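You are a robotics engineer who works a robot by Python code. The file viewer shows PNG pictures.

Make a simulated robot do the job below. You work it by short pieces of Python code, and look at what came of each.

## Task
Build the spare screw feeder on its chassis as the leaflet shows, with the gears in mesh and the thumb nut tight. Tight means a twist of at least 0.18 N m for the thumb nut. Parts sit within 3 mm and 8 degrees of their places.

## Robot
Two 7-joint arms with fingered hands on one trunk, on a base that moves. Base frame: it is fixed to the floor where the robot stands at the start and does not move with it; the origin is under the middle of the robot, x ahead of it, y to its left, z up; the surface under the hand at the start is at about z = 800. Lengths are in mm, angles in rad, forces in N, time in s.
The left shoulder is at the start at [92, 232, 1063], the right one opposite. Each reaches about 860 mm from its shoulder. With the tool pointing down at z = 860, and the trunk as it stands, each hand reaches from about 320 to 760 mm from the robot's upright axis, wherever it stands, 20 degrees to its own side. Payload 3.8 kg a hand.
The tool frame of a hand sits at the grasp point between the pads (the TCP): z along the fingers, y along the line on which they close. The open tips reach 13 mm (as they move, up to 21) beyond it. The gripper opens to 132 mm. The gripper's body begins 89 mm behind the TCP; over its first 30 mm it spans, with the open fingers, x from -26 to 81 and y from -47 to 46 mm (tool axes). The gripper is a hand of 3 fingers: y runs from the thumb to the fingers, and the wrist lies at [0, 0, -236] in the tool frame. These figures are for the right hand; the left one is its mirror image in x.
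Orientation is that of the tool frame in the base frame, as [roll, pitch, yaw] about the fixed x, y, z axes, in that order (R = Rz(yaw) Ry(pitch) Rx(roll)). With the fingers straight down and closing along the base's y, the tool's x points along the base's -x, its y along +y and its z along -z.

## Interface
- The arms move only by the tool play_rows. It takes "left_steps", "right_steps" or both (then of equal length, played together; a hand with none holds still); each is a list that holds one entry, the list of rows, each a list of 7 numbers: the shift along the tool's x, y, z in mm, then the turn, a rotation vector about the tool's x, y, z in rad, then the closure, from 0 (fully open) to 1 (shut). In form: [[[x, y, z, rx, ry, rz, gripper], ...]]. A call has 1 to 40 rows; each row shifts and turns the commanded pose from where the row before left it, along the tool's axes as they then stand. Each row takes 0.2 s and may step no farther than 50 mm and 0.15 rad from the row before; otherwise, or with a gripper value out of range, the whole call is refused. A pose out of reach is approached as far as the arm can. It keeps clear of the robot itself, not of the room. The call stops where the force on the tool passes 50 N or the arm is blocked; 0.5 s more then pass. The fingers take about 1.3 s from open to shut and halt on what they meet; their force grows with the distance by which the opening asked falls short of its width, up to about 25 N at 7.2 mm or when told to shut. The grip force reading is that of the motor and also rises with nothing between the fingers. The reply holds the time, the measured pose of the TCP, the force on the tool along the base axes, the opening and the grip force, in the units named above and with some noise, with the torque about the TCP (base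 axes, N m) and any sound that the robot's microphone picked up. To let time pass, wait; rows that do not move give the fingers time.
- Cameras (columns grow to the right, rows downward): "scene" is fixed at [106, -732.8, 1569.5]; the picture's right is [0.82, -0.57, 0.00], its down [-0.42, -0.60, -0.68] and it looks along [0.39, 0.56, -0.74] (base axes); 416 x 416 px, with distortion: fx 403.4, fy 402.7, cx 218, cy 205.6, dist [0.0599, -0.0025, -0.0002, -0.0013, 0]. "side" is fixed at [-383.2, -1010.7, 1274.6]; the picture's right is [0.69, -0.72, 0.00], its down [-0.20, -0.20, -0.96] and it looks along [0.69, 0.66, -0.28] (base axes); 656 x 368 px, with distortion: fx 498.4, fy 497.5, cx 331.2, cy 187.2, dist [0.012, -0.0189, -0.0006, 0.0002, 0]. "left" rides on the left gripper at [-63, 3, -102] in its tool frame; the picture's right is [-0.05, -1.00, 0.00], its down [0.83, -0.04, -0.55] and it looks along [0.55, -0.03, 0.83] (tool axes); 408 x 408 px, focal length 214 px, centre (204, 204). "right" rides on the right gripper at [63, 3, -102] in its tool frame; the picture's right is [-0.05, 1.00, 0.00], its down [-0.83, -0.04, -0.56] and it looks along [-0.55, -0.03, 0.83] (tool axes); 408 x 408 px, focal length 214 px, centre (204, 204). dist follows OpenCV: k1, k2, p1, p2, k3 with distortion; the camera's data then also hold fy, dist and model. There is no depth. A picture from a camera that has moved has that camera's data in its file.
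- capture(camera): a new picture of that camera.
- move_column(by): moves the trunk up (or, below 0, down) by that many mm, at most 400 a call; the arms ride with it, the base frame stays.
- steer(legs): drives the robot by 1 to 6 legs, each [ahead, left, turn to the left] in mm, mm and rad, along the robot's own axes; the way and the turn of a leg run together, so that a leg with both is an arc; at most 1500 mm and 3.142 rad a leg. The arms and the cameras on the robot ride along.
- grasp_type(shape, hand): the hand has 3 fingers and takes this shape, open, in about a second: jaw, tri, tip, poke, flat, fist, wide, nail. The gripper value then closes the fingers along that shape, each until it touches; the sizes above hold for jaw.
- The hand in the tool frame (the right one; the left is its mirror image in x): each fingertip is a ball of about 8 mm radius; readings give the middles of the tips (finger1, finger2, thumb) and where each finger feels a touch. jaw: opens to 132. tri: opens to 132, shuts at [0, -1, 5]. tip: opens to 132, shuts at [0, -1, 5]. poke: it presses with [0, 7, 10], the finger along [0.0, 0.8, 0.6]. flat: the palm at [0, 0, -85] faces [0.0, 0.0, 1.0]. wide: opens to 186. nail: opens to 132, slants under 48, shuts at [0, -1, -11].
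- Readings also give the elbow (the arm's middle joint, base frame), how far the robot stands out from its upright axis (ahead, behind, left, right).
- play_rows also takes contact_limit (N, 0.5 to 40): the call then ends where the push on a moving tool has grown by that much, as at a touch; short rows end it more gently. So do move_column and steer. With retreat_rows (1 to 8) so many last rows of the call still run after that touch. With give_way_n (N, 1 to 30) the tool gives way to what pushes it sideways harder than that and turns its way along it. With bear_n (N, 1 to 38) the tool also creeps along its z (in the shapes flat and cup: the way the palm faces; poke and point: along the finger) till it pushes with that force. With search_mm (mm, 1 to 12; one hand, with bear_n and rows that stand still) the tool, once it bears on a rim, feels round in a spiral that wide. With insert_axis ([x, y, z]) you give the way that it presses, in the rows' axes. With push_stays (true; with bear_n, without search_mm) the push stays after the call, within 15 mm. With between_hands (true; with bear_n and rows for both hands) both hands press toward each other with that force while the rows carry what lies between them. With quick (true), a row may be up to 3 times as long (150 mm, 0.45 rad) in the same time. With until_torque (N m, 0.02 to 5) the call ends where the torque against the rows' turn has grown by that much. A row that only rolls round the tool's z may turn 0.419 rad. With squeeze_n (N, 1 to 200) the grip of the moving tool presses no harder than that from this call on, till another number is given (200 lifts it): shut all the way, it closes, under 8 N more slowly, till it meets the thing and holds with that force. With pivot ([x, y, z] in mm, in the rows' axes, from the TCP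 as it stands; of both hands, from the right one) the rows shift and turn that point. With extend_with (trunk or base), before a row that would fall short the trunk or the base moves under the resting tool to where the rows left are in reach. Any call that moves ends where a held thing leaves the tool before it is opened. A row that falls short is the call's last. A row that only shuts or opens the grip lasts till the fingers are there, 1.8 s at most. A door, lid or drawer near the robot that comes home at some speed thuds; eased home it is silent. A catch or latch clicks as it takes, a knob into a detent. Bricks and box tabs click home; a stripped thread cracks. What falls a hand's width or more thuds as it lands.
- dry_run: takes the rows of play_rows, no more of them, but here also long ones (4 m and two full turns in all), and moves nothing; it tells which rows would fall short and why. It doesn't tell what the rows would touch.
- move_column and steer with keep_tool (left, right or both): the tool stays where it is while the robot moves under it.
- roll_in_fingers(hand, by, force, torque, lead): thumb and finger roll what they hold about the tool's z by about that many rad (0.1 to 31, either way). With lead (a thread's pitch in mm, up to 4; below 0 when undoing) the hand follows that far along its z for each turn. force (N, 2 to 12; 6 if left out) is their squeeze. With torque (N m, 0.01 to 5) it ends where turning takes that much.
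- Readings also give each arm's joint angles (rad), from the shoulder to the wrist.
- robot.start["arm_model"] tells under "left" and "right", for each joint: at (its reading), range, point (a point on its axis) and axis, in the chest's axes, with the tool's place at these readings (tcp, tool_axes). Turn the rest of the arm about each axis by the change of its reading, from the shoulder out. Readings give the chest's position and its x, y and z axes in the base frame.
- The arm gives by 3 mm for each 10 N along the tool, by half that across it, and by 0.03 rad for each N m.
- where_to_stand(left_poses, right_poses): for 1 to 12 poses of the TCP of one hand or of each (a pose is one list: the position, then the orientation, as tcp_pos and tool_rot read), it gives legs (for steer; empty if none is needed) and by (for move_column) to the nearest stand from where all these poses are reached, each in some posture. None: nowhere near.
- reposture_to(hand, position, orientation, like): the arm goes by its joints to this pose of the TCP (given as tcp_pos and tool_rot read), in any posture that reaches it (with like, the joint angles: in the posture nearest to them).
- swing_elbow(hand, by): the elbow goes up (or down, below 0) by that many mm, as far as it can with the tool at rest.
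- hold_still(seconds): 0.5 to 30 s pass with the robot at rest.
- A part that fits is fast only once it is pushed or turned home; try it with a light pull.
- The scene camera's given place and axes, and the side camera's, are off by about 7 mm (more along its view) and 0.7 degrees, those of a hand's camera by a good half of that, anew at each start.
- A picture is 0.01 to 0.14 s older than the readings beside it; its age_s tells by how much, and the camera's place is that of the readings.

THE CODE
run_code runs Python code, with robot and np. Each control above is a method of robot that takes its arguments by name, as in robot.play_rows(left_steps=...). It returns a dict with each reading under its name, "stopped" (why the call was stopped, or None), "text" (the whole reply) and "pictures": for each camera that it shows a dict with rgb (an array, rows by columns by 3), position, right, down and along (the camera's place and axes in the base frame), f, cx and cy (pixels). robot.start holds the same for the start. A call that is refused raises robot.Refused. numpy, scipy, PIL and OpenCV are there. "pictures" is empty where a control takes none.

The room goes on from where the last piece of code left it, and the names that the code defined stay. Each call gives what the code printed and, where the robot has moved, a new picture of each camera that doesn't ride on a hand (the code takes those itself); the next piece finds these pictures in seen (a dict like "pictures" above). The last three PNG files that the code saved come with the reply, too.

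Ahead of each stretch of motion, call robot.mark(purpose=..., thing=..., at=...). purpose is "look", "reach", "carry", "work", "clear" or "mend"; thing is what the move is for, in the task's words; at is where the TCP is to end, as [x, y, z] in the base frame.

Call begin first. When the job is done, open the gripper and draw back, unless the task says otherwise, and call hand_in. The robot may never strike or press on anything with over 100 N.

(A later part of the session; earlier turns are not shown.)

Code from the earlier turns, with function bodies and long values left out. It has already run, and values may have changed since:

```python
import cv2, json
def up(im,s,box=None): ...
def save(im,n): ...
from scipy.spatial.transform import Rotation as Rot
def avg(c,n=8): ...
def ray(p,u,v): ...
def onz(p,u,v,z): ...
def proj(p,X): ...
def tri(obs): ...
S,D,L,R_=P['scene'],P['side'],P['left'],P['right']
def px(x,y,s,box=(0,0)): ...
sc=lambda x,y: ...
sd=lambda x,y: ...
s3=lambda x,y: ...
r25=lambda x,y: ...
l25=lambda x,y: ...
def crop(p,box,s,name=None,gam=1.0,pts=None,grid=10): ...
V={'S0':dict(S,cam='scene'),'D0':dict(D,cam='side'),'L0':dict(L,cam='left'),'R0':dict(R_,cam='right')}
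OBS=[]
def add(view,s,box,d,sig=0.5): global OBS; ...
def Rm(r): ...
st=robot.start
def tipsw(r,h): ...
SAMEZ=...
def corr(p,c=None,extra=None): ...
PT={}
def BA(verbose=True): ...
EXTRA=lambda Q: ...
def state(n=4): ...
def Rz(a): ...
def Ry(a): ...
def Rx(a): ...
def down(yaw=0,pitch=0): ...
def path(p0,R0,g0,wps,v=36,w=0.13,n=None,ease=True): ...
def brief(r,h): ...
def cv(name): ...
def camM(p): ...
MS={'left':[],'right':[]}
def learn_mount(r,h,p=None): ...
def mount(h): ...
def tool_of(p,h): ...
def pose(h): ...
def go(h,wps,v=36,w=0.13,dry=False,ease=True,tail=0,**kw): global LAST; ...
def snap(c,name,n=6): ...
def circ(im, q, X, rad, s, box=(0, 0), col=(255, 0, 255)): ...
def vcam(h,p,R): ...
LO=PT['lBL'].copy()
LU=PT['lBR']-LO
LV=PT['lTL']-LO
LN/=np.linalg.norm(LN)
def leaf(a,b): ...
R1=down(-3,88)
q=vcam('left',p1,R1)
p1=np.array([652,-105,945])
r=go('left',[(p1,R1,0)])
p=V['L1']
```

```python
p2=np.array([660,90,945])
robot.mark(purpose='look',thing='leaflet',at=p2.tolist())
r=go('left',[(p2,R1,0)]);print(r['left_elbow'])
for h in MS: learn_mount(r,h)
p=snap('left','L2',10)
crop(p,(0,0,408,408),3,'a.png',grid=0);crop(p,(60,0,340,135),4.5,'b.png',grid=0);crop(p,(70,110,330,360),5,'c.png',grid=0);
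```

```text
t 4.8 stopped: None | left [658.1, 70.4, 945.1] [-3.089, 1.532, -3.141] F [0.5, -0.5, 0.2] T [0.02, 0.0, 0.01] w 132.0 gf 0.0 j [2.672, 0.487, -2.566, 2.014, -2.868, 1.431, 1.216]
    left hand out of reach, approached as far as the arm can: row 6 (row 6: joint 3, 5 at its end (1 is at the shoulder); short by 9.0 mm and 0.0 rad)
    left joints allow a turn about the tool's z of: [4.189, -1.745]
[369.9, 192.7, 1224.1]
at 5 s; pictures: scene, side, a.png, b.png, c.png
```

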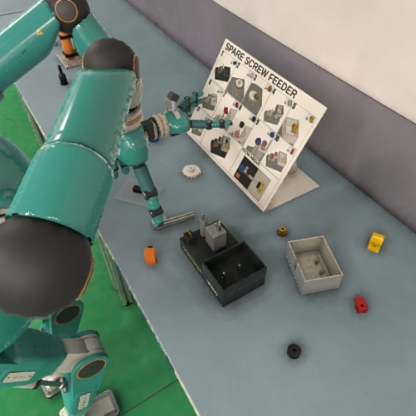

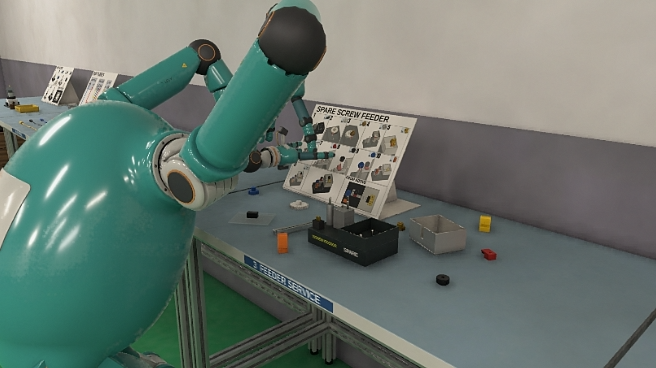

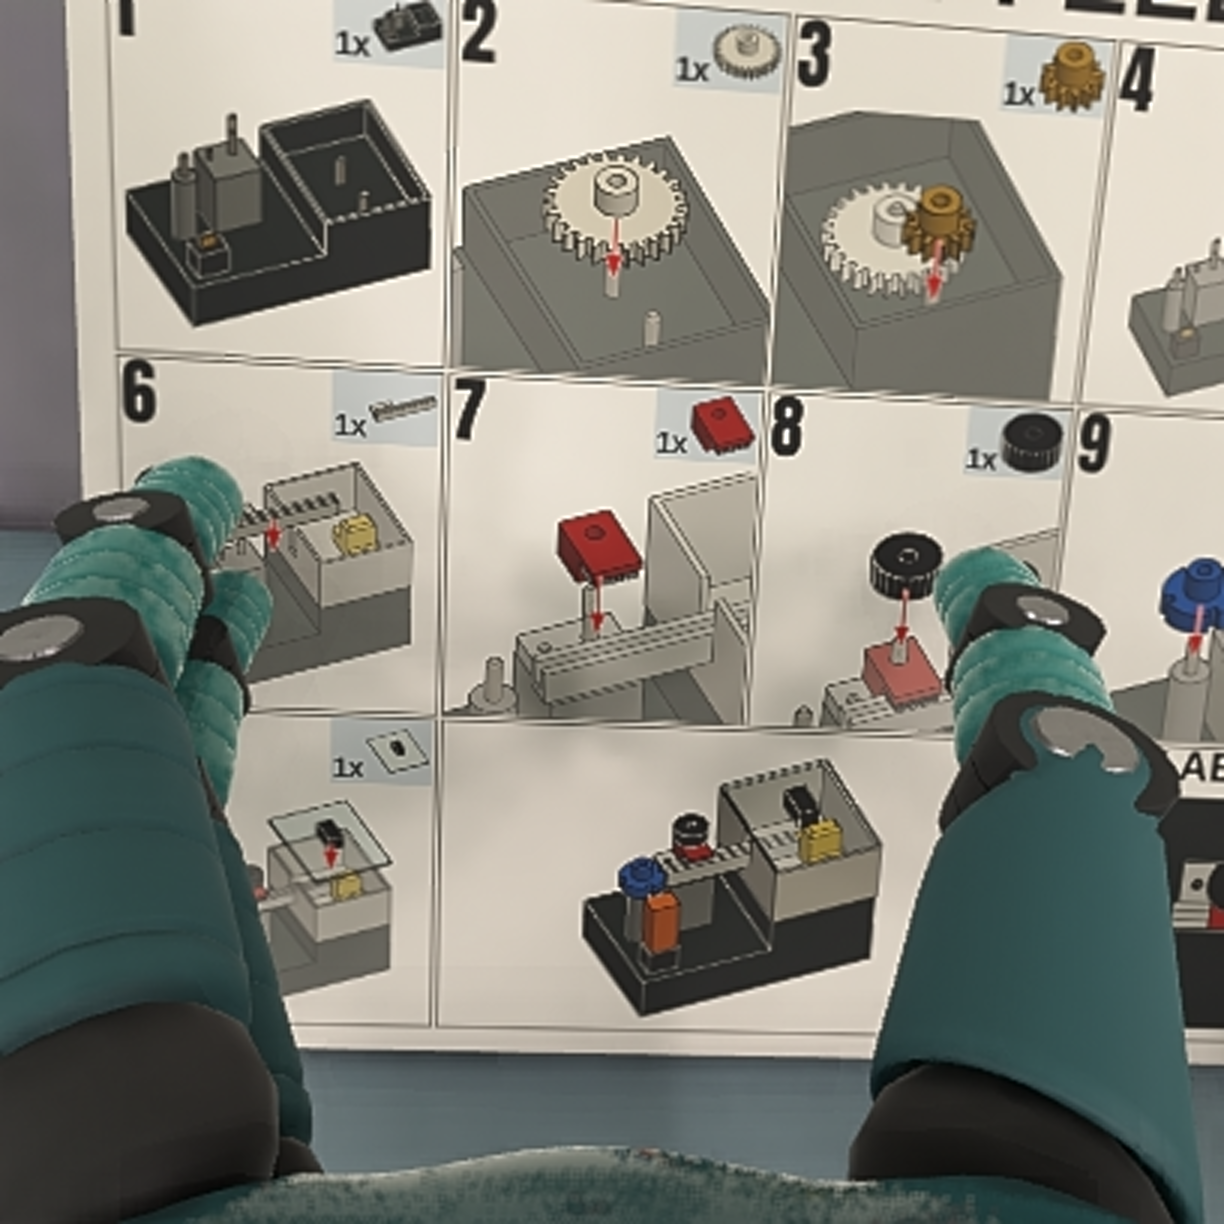

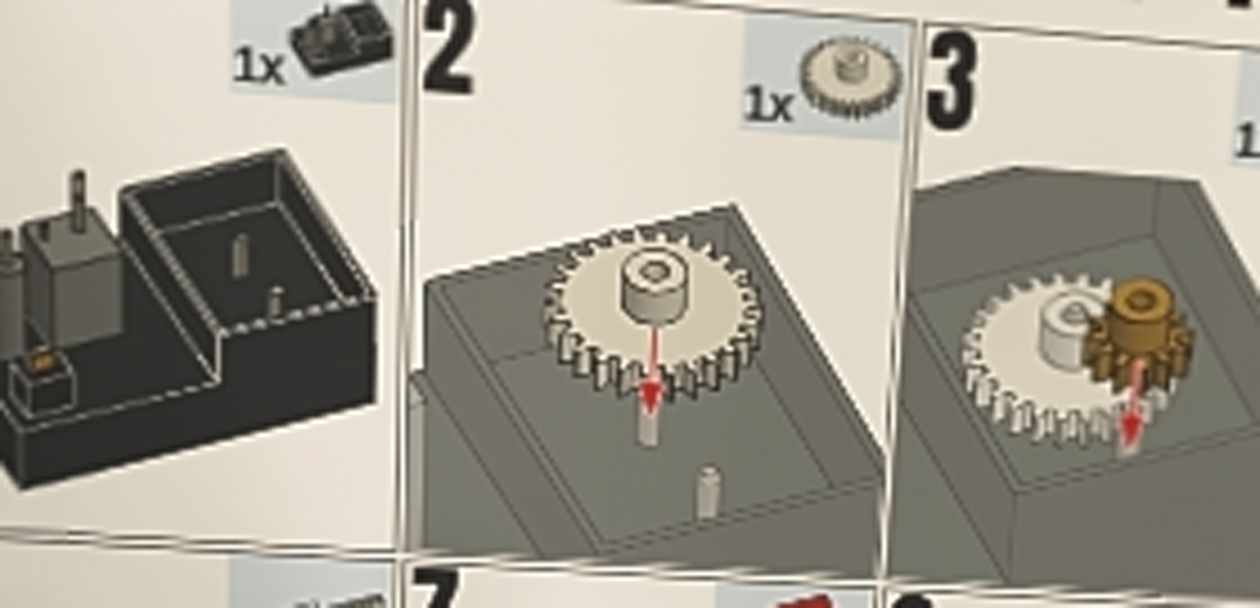

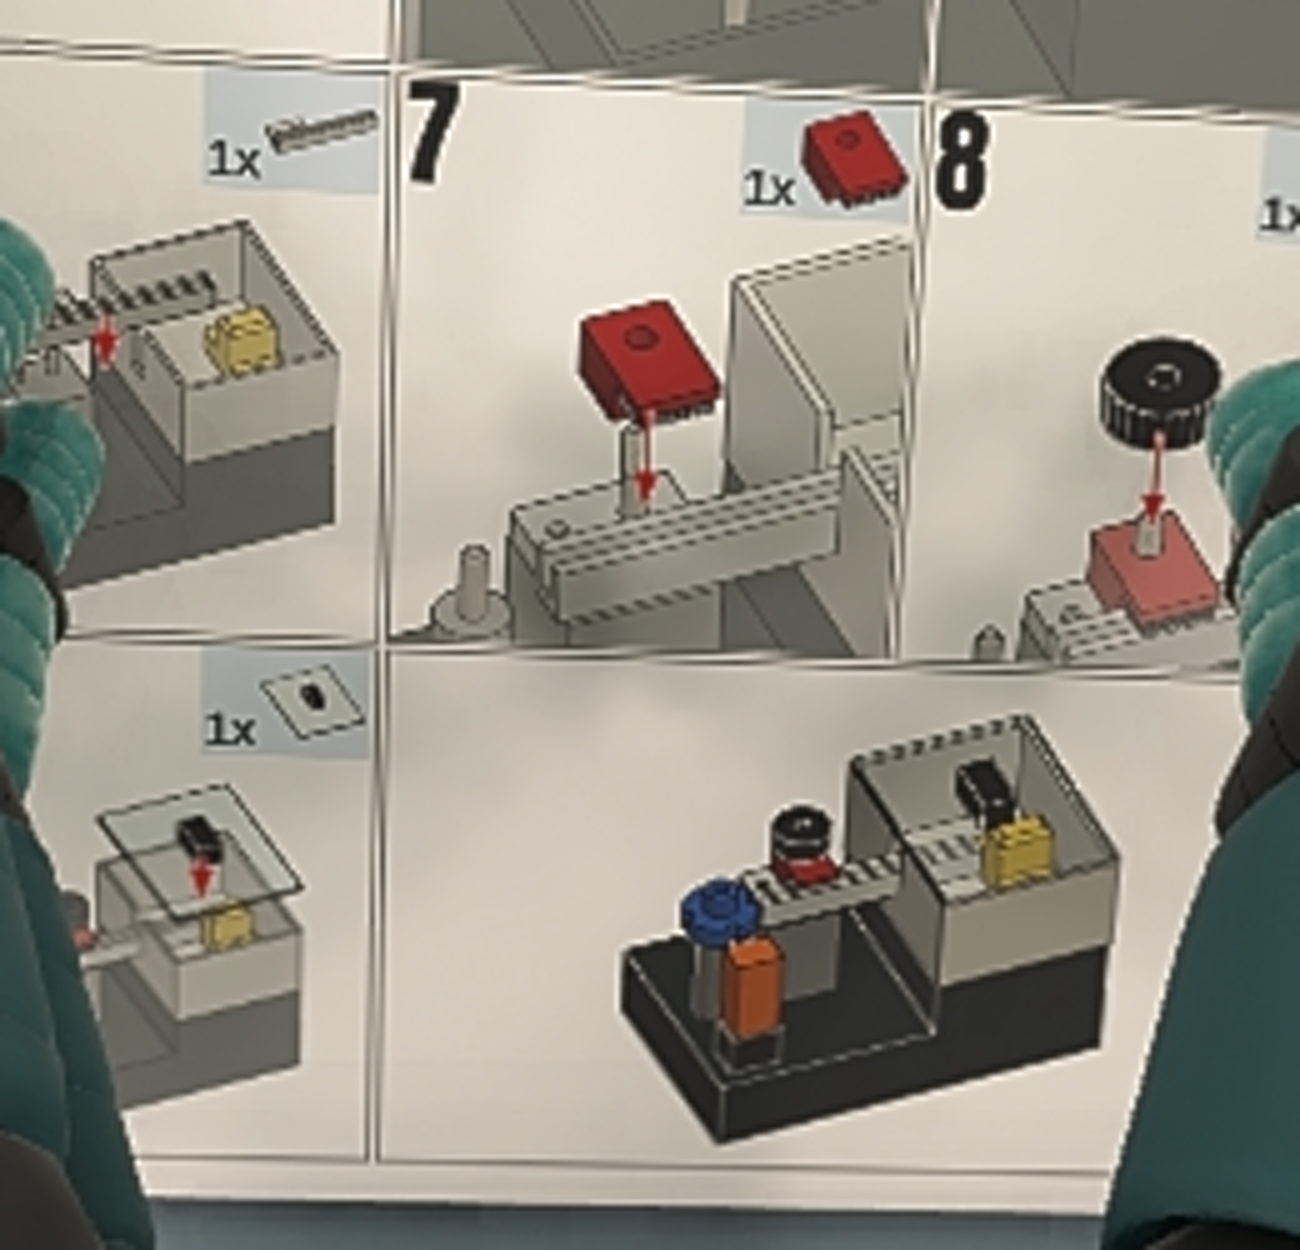

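```python
src=np.array([px(*a,7,(140,250)) for a in [(106,79),(1138,104),(1092,663),(92,647)]],np.float32)
def rect(name,a0,a1,b0,b1,s):
    q=cv(name);W=int((a1-a0)*np.linalg.norm(LU)*s);H=int((b1-b0)*np.linalg.norm(LV)*s)
    A,B=np.meshgrid(np.linspace(a0,a1,W),np.linspace(b1,b0,H))
    uv=proj(q,LO+A.reshape(-1,1)*LU+B.reshape(-1,1)*LV).reshape(H,W,2).astype(np.float32)
    return cv2.remap(V[name]['rgb'],uv[...,0],uv[...,1],cv2.INTER_LANCZOS4)
im=rect('L1',0.62,0.94,0.02,0.26,9);save((255*(im/255.)**0.7).astype(np.uint8),'a.png')
crop(V['L1'],(270,50,320,110),16,'b.png',grid=0)
crop(S,(270,215,400,330),9,'c.png',0.8);
```

```text
at 5 s; pictures: a.png, b.png, c.png
```

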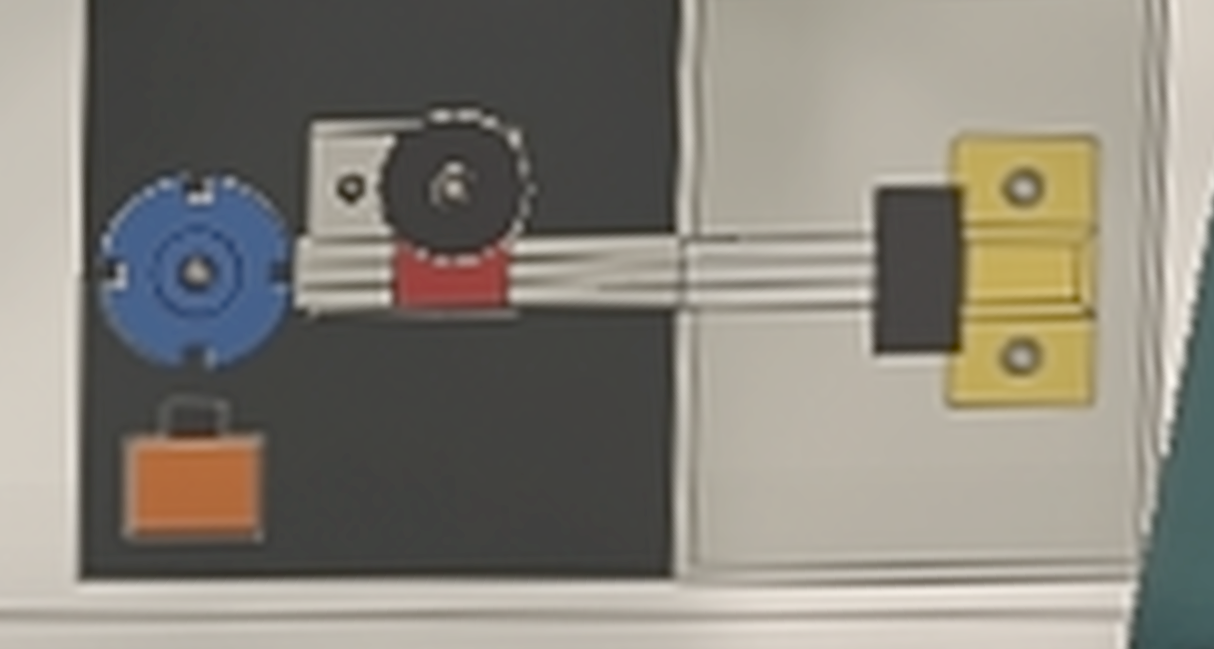

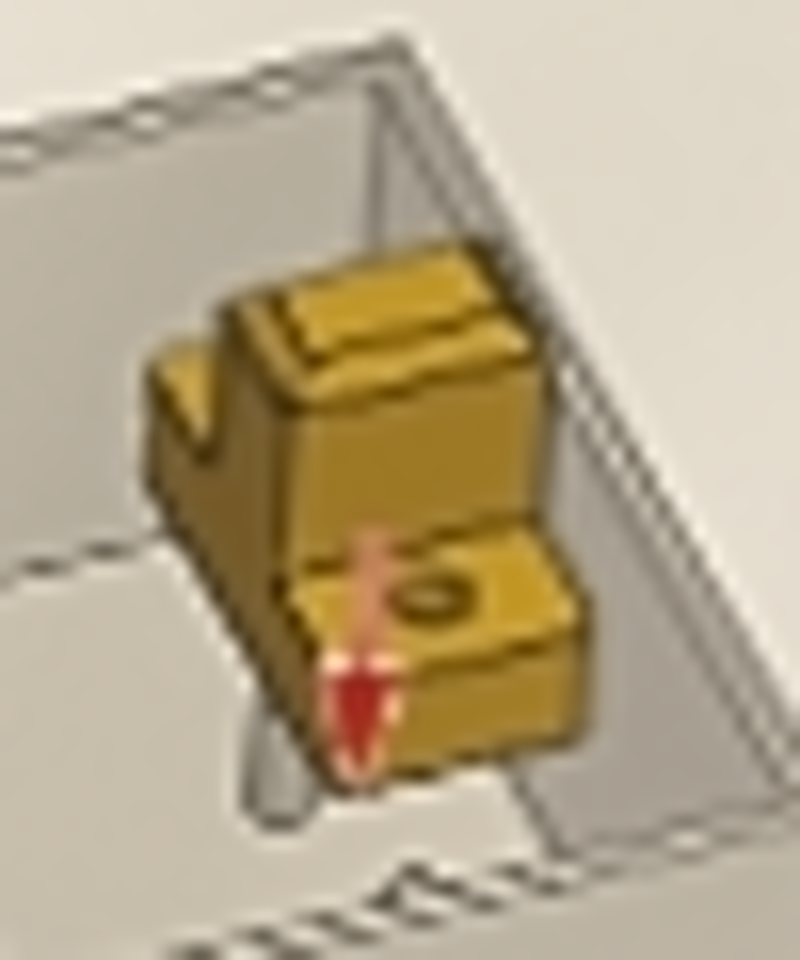

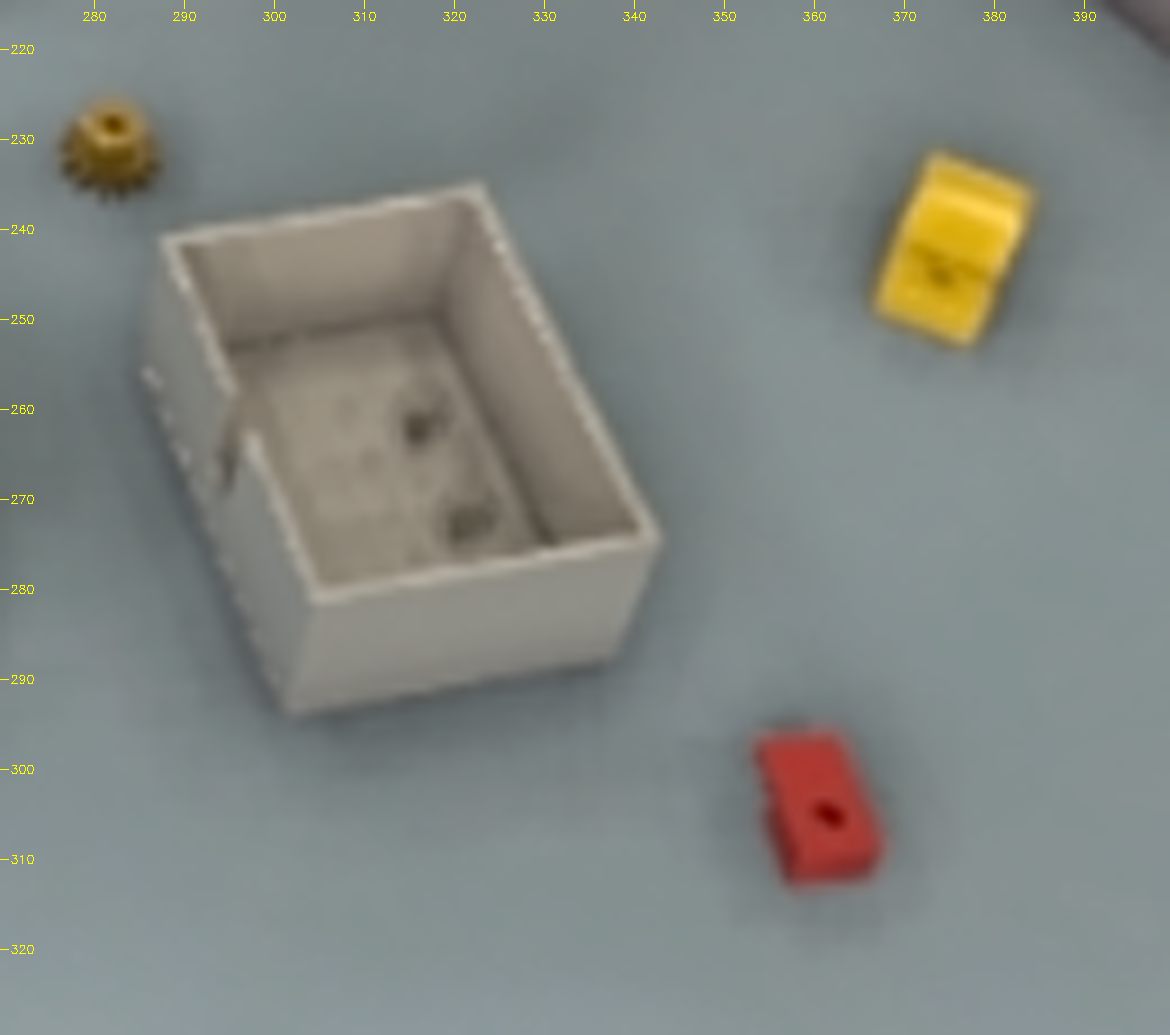

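```python
add('L1',3,(0,0),dict(f1=(466,785),f2=(459,1027),f3=(385,730),f4=(380,1037),f5=(392,380),f6=(52,362),f7=(1057,46),f8=(1021,411),lBRx=(1,1)));OBS=[o for o in OBS if o[0]!='lBRx']
add('L2',3,(0,0),dict(f5=(1075,408),f6=(770,390)))
add('S0',7,(175,30),dict(f1=(492,880),f2=(412,1023),f3=(474,818),f4=(380,1000),f5=(581,619),f6=(465,508),f8=(838,828)),0.8)
add('D0',5,(270,90),dict(f1=(398,457),f3=(375,425),f5=(428,291),f7=(703,180)),0.8)
add('R0',5.5,(90,100),dict(f2=(1031,867),f1=(1055,1025)))
add('S0',9,(270,215),dict(h1=(160,236),h2=(482,183),h3=(661,538),h4=(312,604),h4b=(288,714),h3b=(614,659),pinion=(113,124),red=(829,814)))
add('D0',5,(270,90),dict(h1=(699,645),h2=(845,622),h3=(981,698),h4=(828,720),h4b=(826,825),h3b=(977,795)),0.7)
add('R0',5.5,(90,100),dict(h4=(69,803),h1=(360,870),h2=(316,996),h3=(53,938),h4b=(117,716)),0.7)
SAMEZ+=[['h1','h2','h3','h4'],['h4b','h3b']]
SAMEZ[0]+=['lBL','lBR']
BA()
print('yellow',onz(cv('S0'),*px(975,205,9,(270,215)),827),[onz(cv('S0'),*px(*a,9,(270,215)),z).round(1) for a,z in [((872,312),801),((970,349),801),((940,274),810)]])
print('orange',[onz(cv('R0'),*px(*a,5.5,(90,100)),837).round(1) for a in [(789,87),(832,120),(780,190),(735,160)]])
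print('blue',onz(cv('L0'),*px(10,8,2.5),818))
```

```text
cost 31.585690128385927 135
scene [1.22 0.19 0.06] [ 5.7 -2.2  0.3]
side [-0.38 -0.15 -0.15] [ 0.5 -0.9  1. ]
left [ 0.1   0.16 -0.07] [ 0.9  0.3 -0.2]
right [-0.28  0.21  0.25] [ 1.4 -1.5 -3.7]
[('cE', 'S0', array([ 0.3, -1.1])), ('f6', 'S0', array([-1.2,  0.9])), ('f3', 'D0', array([ 1.1, -0.2])), ('f5', 'D0', array([ 1.5, -0.8])), ('pinion', 'R0', array([-0. ,  1.1]))]
blk [ 423.6 -273.   888.8]
cA [ 373.5 -381.6  802.2]
cB [ 373.5 -381.6  866.8]
cC [ 480.9 -387.7  866.8]
cD [ 484.8 -304.1  866.8]
cE [ 377.4 -298.4  866.8]
cF [ 382.9 -193.7  837.8]
cG [ 382.9 -193.6  802.2]
cH [ 490.9 -199.1  837.8]
f1 [668.  -70.9 870.6]
f2 [631.2 -69.6 815.1]
f3 [673.1 -50.7 886.4]
f4 [632.3 -47.1 807.9]
f5 [717.5 -53.4 963. ]
f6 [719.5  26.7 963.7]
f7 [ 755.  -216.  1039.4]
f8 [ 704.5 -209.   965.4]
gear [550.1  24.6 817. ]
h1 [ 573.6 -352.8  852.6]
h2 [ 652.1 -386.4  852.6]
h3 [ 608.  -487.4  852.6]
h3b [ 607.5 -488.3  802.6]
h4 [ 529.5 -454.6  852.6]
h4b [ 531.4 -455.   802.6]
lBL [639.9 202.8 802.2]
lBR [ 619.4 -219.1  802.2]
lTL [ 791.5  196.1 1062.4]
lTR [ 770.6 -225.9 1062.4]
lid1 [391.  103.6 802.6]
lid2 [455.4  13.9 802.6]
lid3 [386.3 -35.8 802.6]
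lid4 [322.3  53.5 802.6]
nut [ 428.1 -539.5  813.4]
pin1 [ 402.2 -343.2  858. ]
pin2 [ 440.8 -345.4  858. ]
pinion [ 611.8 -297.1  815.7]
post [ 434.5 -215.9  907.8]
railE [ 465.2 -123.6  812.2]
railH [388.9 -93.6 804.9]
red [ 611.2 -548.1  811.7]
yellow [ 771.45424187 -452.63404821  827.        ] [array([ 743.3, -451.6,  801. ]), array([ 754.6, -474.2,  801. ]), array([ 760.3, -456.5,  810. ])]
orange [array([ 293.7, -187.4,  837. ]), array([ 303. , -175.4,  837. ]), array([ 321.2, -189.3,  837. ]), array([ 312.2, -202.1,  837. ])]
blue [537.78208216 229.31800406 818.        ]
at 5 s; pictures: none, as the robot has not moved
```

```python
def ps(p,yaw=0,pitch=0): return [float(x) for x in p]+[float(x) for x in Rot.from_matrix(down(yaw,pitch)).as_euler('xyz')]
Lp=[ps((550,24,820)),ps((440,-346,930)),ps((440,-346,860)),ps((410,-105,815),-90),ps((433,-275,950),-90),ps((545,230,820)),ps((434,-216,950)),ps((389,34,815)),ps((428,-344,950))]
Rp=[ps((610,-298,820)),ps((401,-344,860)),ps((590,-420,840)),ps((428,-344,950)),ps((750,-470,825)),ps((427,-370,890),90),ps((609,-549,815)),ps((448,-262,950)),ps((427,-540,815))]
for a,b in [(Lp,None),(None,Rp),(Lp,Rp),(Lp[:3],None)]:
    kw={}
    if a: kw['left_poses']=a
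    if b: kw['right_poses']=b
    print(robot.where_to_stand(**kw)['text'])
crop(D,(0,150,400,368),3,'a.png',0.6);
```

```text
legs: [[75.0, -225.0, 0.0]]
by: 0.0
legs: [[150.0, -75.0, 0.0]]
by: 100.0
legs: [[150.0, -375.0, 0.0]]
by: 100.0
legs: [[75.0, -225.0, 0.0]]
by: 0.0
at 5 s; pictures: scene, side, a.png
```

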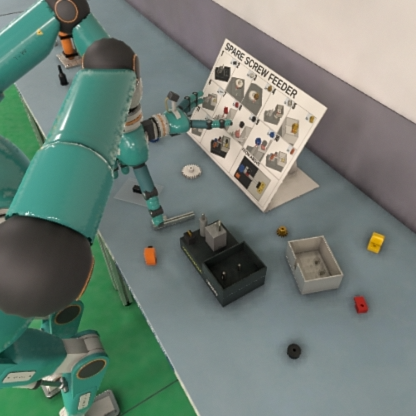

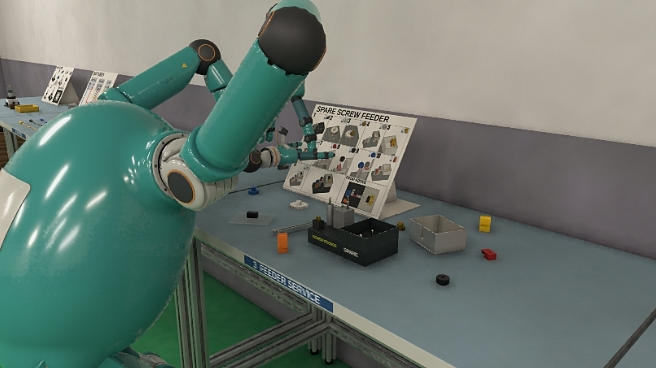

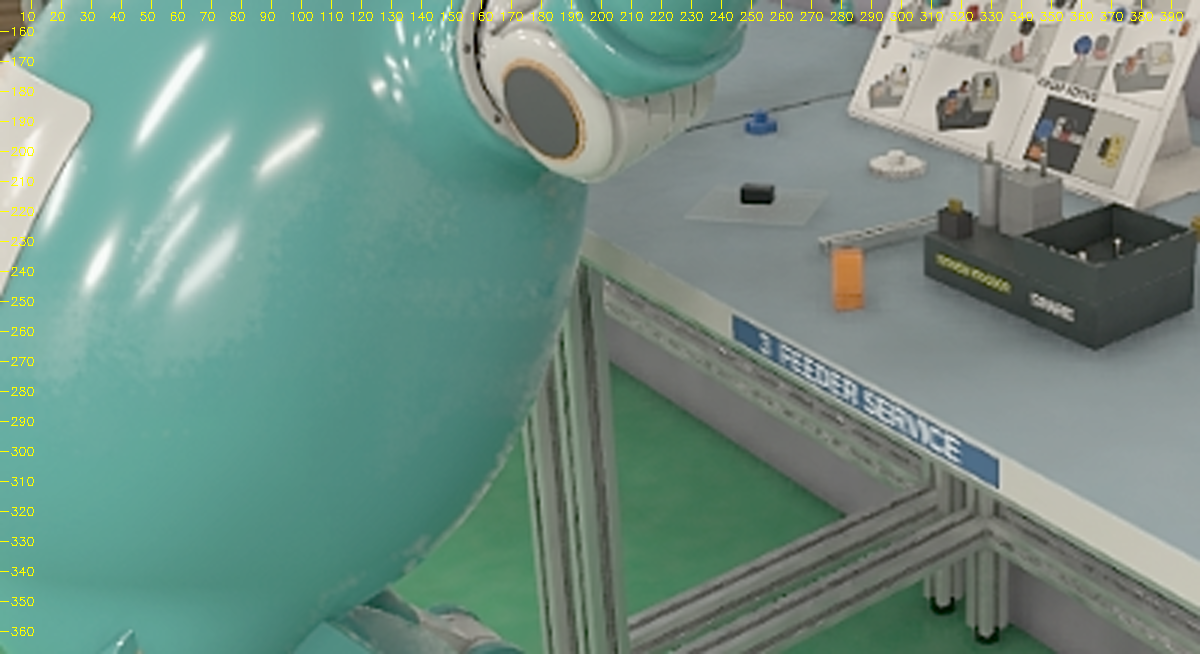

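```python
pg=np.array([550,24,875])
go('left',[(pg,down(0),0.66)],dry=True)
robot.mark(purpose='reach',thing='white gear',at=pg.tolist())
r=go('left',[(pg,down(0),0.66)]);print(r['left_fingertips'])
for h in MS: learn_mount(r,h)
p=snap('left','L3',8)
crop(p,(0,0,408,408),3,'a.png',grid=0);crop(p,(140,80,270,200),9,'b.png',1.3);
```

```text
13 every row is in reach
left fingertips at the last pose, as now bent (base frame): [[562.0, 97.0, 870.0], [538.0, 97.0, 870.0], [551.0, -52.0, 871.0]]
t 7.8 stopped: None | left [551.1, 23.9, 875.2] [-3.139, 0.0, -3.14] F [-0.8, -0.2, 0.1] T [0.01, -0.01, -0.02] w 44.4 gf 0.1 j [2.436, 0.726, -1.834, 1.438, -1.093, 1.285, -0.487]
    left joints allow a turn about the tool's z of: [2.618, -3.84]
[[-11.9, 30.1, 4.9], [12.5, 29.9, 5.3], [-0.2, -30.2, 3.1]]
at 8 s; pictures: scene, side, a.png, b.png
```

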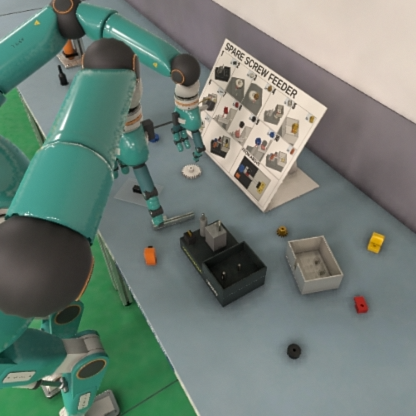

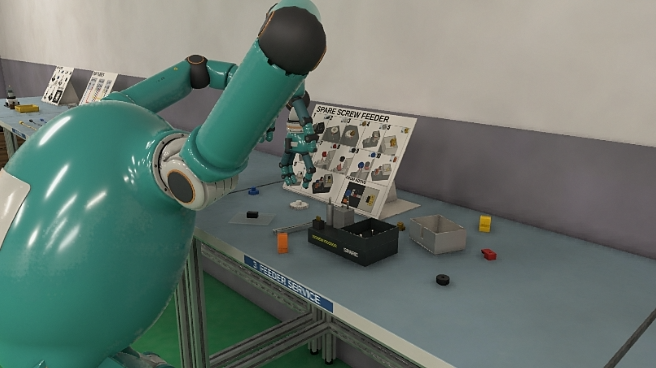

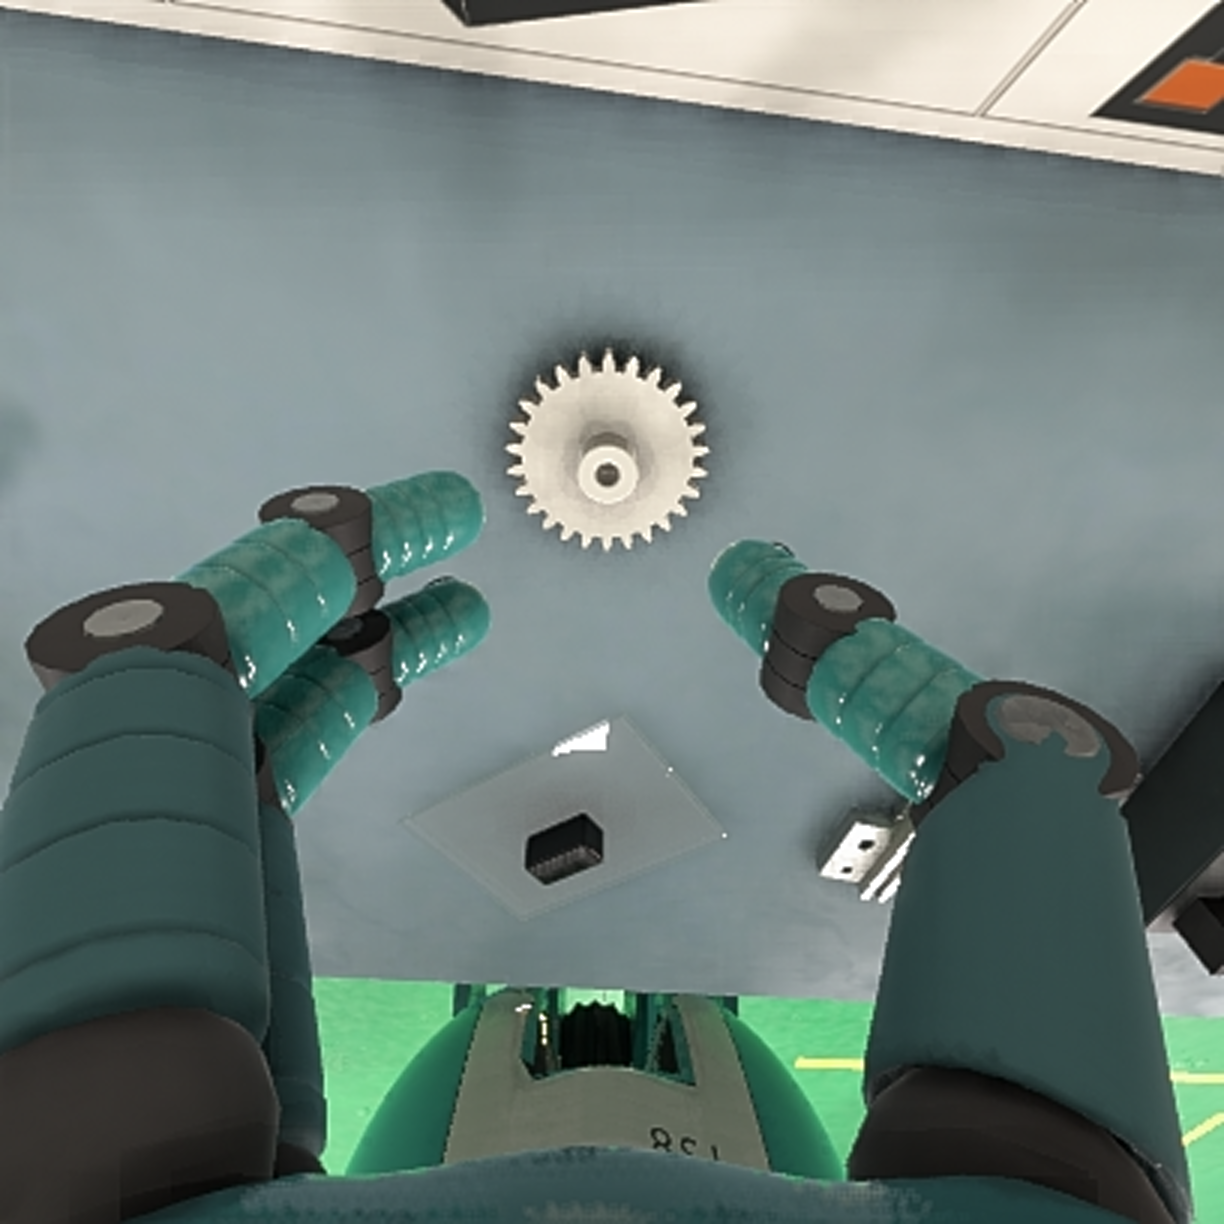

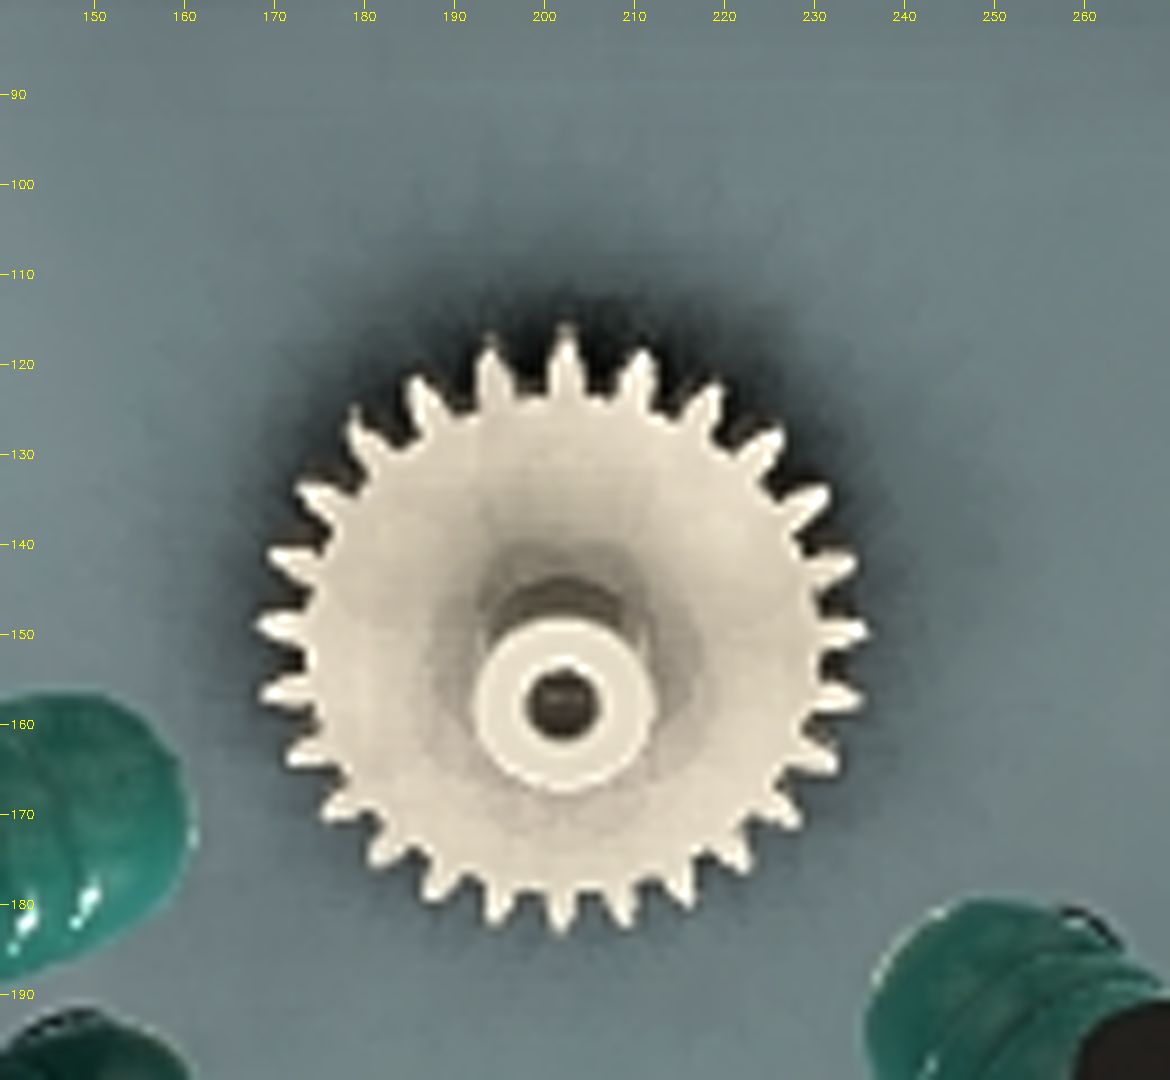

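```python
add('L3',9,(140,80),dict(gear=(563,706)),0.3)
add('L3',3,(0,0),dict(lid1=(401,821),lid2=(624,716),lid3=(727,836),lid4=(523,919),f2=(1091,115),f4=(975,114),railH=(866,846),cG=(1148,929)),0.6)
OBS=[o for o in OBS if not(o[0]=='cG' and o[1]=='L3')]
BA()
def circfit(Q):
    Q=np.array(Q)[:,:2];A=np.c_[2*Q,np.ones(len(Q))];s=np.linalg.lstsq(A,(Q**2).sum(1),rcond=None)[0]
    c=s[:2];r=np.sqrt(s[2]+c@c);return c.round(2),round(r,2),round(float(np.std(np.linalg.norm(Q-c,axis=1))),2)
q=cv('L3')
tipsg=[(567,341),(643,351),(716,384),(781,430),(828,488),(856,562),(866,631),(860,700),(838,768),(799,824),(749,872),(690,907),(627,927),(560,933),(495,926),(428,900),(373,866),(323,818),(288,762),(261,695),(258,625),(269,553),(298,485),(352,425),(414,378),(490,349)]
for z in(806,808,810,812): print(z,len(tipsg),circfit([onz(q,*px(*a,9,(140,80)),z) for a in tipsg]))
for z in(814,816,818,820,822): print(z,circfit([onz(q,*px(*a,9,(140,80)),z) for a in [(563,617),(473,706),(655,706),(563,792)]]),circfit([onz(q,*px(*a,9,(140,80)),z) for a in [(563,669),(527,706),(600,706),(563,741)]]))
for z in(806,808,810): print(onz(q,*px(563,577,9,(140,80)),z))
```

```text
cost 36.28395901650183 151
scene [1.16 0.21 0.08] [ 5.4 -2.7  0.4]
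side [-0.42 -0.13 -0.13] [ 0.2 -1.3  1. ]
left [ 0.21  0.17 -0.09] [1.2 1.1 0.1]
right [-0.24  0.17  0.27] [ 1.4 -1.4 -3.6]
[('cE', 'S0', array([ 0.3, -1.1])), ('f6', 'S0', array([-1.3,  0.8])), ('f3', 'D0', array([ 1.1, -0.2])), ('f5', 'D0', array([ 1.4, -0.8])), ('pinion', 'R0', array([-0. ,  1.1]))]
blk [ 423.4 -273.3  888.5]
cA [ 373.2 -381.9  802. ]
cB [ 373.3 -381.8  866.7]
cC [ 480.7 -388.   866.6]
cD [ 484.6 -304.4  866.6]
cE [ 377.2 -298.6  866.6]
cF [ 382.8 -194.   837.6]
cG [ 382.7 -193.9  802. ]
cH [ 490.7 -199.5  837.6]
f1 [668.1 -71.3 870.1]
f2 [632.  -69.9 813.6]
f3 [673.1 -51.  885.9]
f4 [631.4 -48.1 809.6]
f5 [717.5 -53.7 962.6]
f6 [719.4  26.4 963.3]
f7 [ 755.  -216.3 1039.1]
f8 [ 704.5 -209.3  964.9]
gear [550.5  24.3 814.5]
h1 [ 573.3 -353.2  852.4]
h2 [ 651.8 -386.9  852.4]
h3 [ 607.7 -487.7  852.4]
h3b [ 607.1 -488.7  802.4]
h4 [ 529.2 -454.9  852.4]
h4b [ 531.1 -455.3  802.4]
lBL [639.5 201.6 802. ]
lBR [ 619.1 -219.6  802. ]
lTL [ 791.1  195.  1062. ]
lTR [ 770.5 -226.3 1062. ]
lid1 [390.7 102.8 802.7]
lid2 [454.8  13.5 802.7]
lid3 [386.6 -35.6 802.6]
lid4 [322.1  53.1 802.7]
nut [ 427.8 -539.8  813.3]
pin1 [ 402.  -343.4  857.8]
pin2 [ 440.6 -345.7  857.8]
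pinion [ 611.5 -297.5  815.4]
post [ 434.5 -216.2  907.5]
railE [ 465.  -124.   812.1]
railH [388.6 -93.8 805.4]
red [ 610.9 -548.4  811.5]
806 26 (array([551.48,  24.35]), np.float64(28.09), 0.12)
808 26 (array([552.21,  24.38]), np.float64(27.76), 0.12)
810 26 (array([552.94,  24.4 ]), np.float64(27.43), 0.11)
812 26 (array([553.67,  24.43]), np.float64(27.11), 0.11)
814 (array([550.33,  24.14]), np.float64(8.16), 0.04) (array([550.46,  24.2 ]), np.float64(3.31), 0.06)
816 (array([551.11,  24.17]), np.float64(8.06), 0.04) (array([551.24,  24.23]), np.float64(3.27), 0.06)
818 (array([551.89,  24.2 ]), np.float64(7.96), 0.04) (array([552.02,  24.26]), np.float64(3.23), 0.05)
820 (array([552.67,  24.24]), np.float64(7.86), 0.03) (array([552.8 ,  24.29]), np.float64(3.19), 0.05)
822 (array([553.45,  24.27]), np.float64(7.76), 0.03) (array([553.58,  24.32]), np.float64(3.15), 0.05)
[559.46257318  24.7306205  806.        ]
[560.10084484  24.75281606 808.        ]
[560.7391165   24.77501163 810.        ]
at 8 s; pictures: none, as the robot has not moved
```

```python
robot.mark(purpose='reach',thing='white gear',at=[551.8,21.8,820])
r=go('left',[([551.8,21.8,826],down(0),0.85)],v=20)
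print(r['left_fingertips'])
p=snap('left','L4',4)
r=go('left',[([551.8,21.8,817],down(0),0.85)],v=2,ease=False,contact_limit=3)
print(r['left_fingertips'])
crop(V['L4'],(100,100,310,290),6,'a.png',1.2);
```

```text
t 9.1 stopped: None | left [549.3, 21.0, 827.0] [-3.141, 0.002, -3.14] F [0.4, 0.6, 0.0] T [-0.02, -0.01, -0.03] w 20.1 gf 0.1 j [2.391, 0.691, -1.89, 1.457, -1.127, 1.187, -0.463]
    left joints allow a turn about the tool's z of: [2.618, -3.84]
[[-12.7, 15.9, 3.9], [12.5, 15.7, 4.1], [0.1, -14.9, 1.7]]
t 10.5 stopped: None | left [551.3, 21.8, 818.5] [-3.141, 0.0, -3.14] F [0.1, 0.2, 1.2] T [-0.03, -0.02, -0.02] w 19.1 gf 0.0 j [2.375, 0.684, -1.894, 1.449, -1.136, 1.176, -0.464]
    left joints allow a turn about the tool's z of: [2.618, -3.84]
[[-12.8, 18.0, 4.9], [12.7, 17.7, 5.2], [0.3, -19.2, 4.2]]
at 10 s; pictures: scene, side, a.png
```

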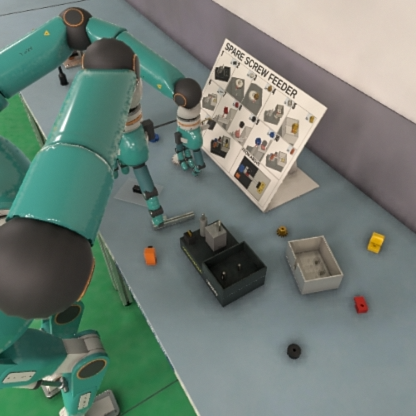

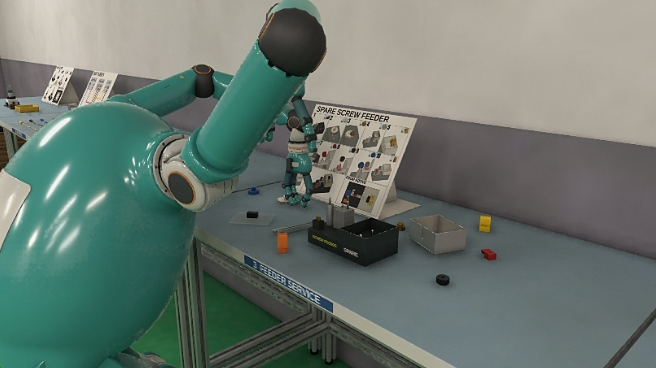

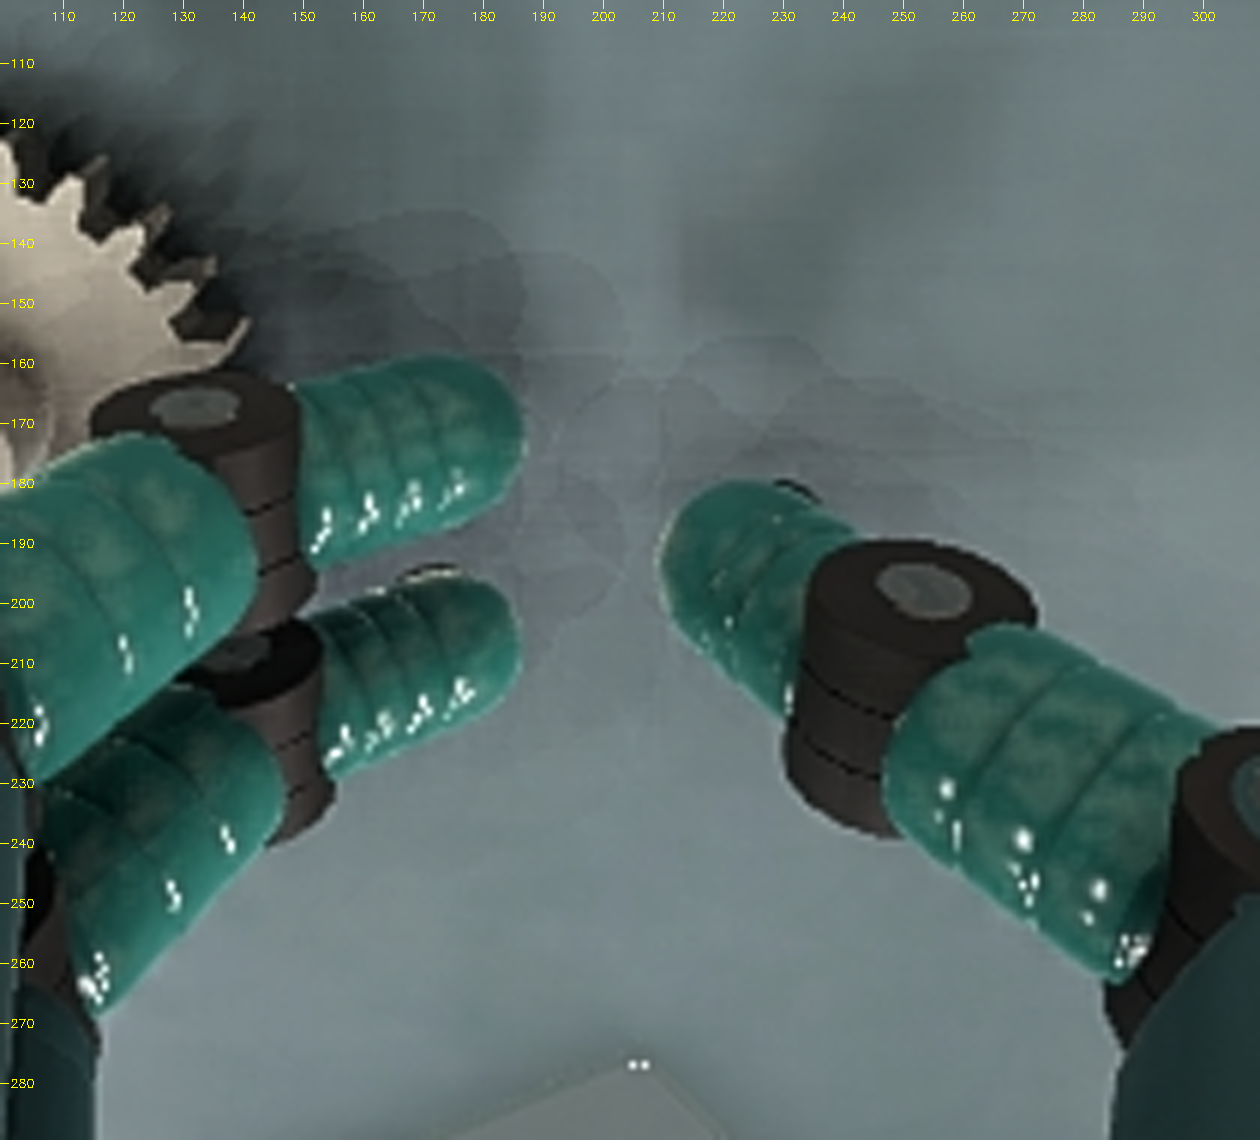

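```python
print(r['text'])
p=snap('left','L5',6);print(p['tcp'],V['L4']['tcp'])
snap('scene','S1');snap('side','D1')
crop(p,(0,0,408,408),3,'a.png',grid=0);crop(V['S1'],(140,110,230,200),11,'b.png');crop(V['D1'],(240,150,340,230),11,'c.png',0.7);
```

```text
clock: 10.5
left_tcp_pos: [551.3, 21.8, 818.5]
left_tool_rot: [-3.141, 0.0, -3.14]
left_force: [0.1, 0.2, 1.2]
left_ft_torque: [-0.03, -0.02, -0.02]
left_grip_width: 19.1
left_grasp_force: 0.0
left_shape: jaw
left_fingertips: [[-12.8, 18.0, 4.9], [12.7, 17.7, 5.2], [0.3, -19.2, 4.2]]
left_joint angles: [2.375, 0.684, -1.894, 1.449, -1.136, 1.176, -0.464]
left_elbow: [400.6, 259.2, 1156.5]
right_tcp_pos: [288.4, -235.2, 1068.9]
right_tool_rot: [-3.141, -0.001, 3.141]
right_force: [0.3, -0.8, -0.6]
right_ft_torque: [-0.01, 0.0, 0.01]
right_grip_width: 132.0
right_grasp_force: 0.1
right_shape: jaw
right_fingertips: [[11.3, 73.8, 5.7], [-11.6, 74.5, 5.4], [0.4, -75.5, 3.9]]
right_joint angles: [0.749, 2.361, 0.483, 2.171, -0.562, 1.616, 2.519]
right_elbow: [103.0, -466.4, 1265.2]
left joints allow a turn about the tool's z of: [2.618, -3.84]
trunk travel left (down, up): [-350.0, 132.0]
robot x, y, heading: [-0.2, -0.1, 0.006]
stands out: [638.0, 280.0, 333.0, 542.0]
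chest position: [46.6, 0.8, 1046.8]
chest axes: [[0.8726, 0.0, -0.4884], [0.0, 1.0, 0.0], [0.4884, 0.0, 0.8726]]
[552.30457288  20.36467514 817.12038576] [550.50278295  21.09072894 825.07463891]
at 10 s; pictures: a.png, b.png, c.png
```

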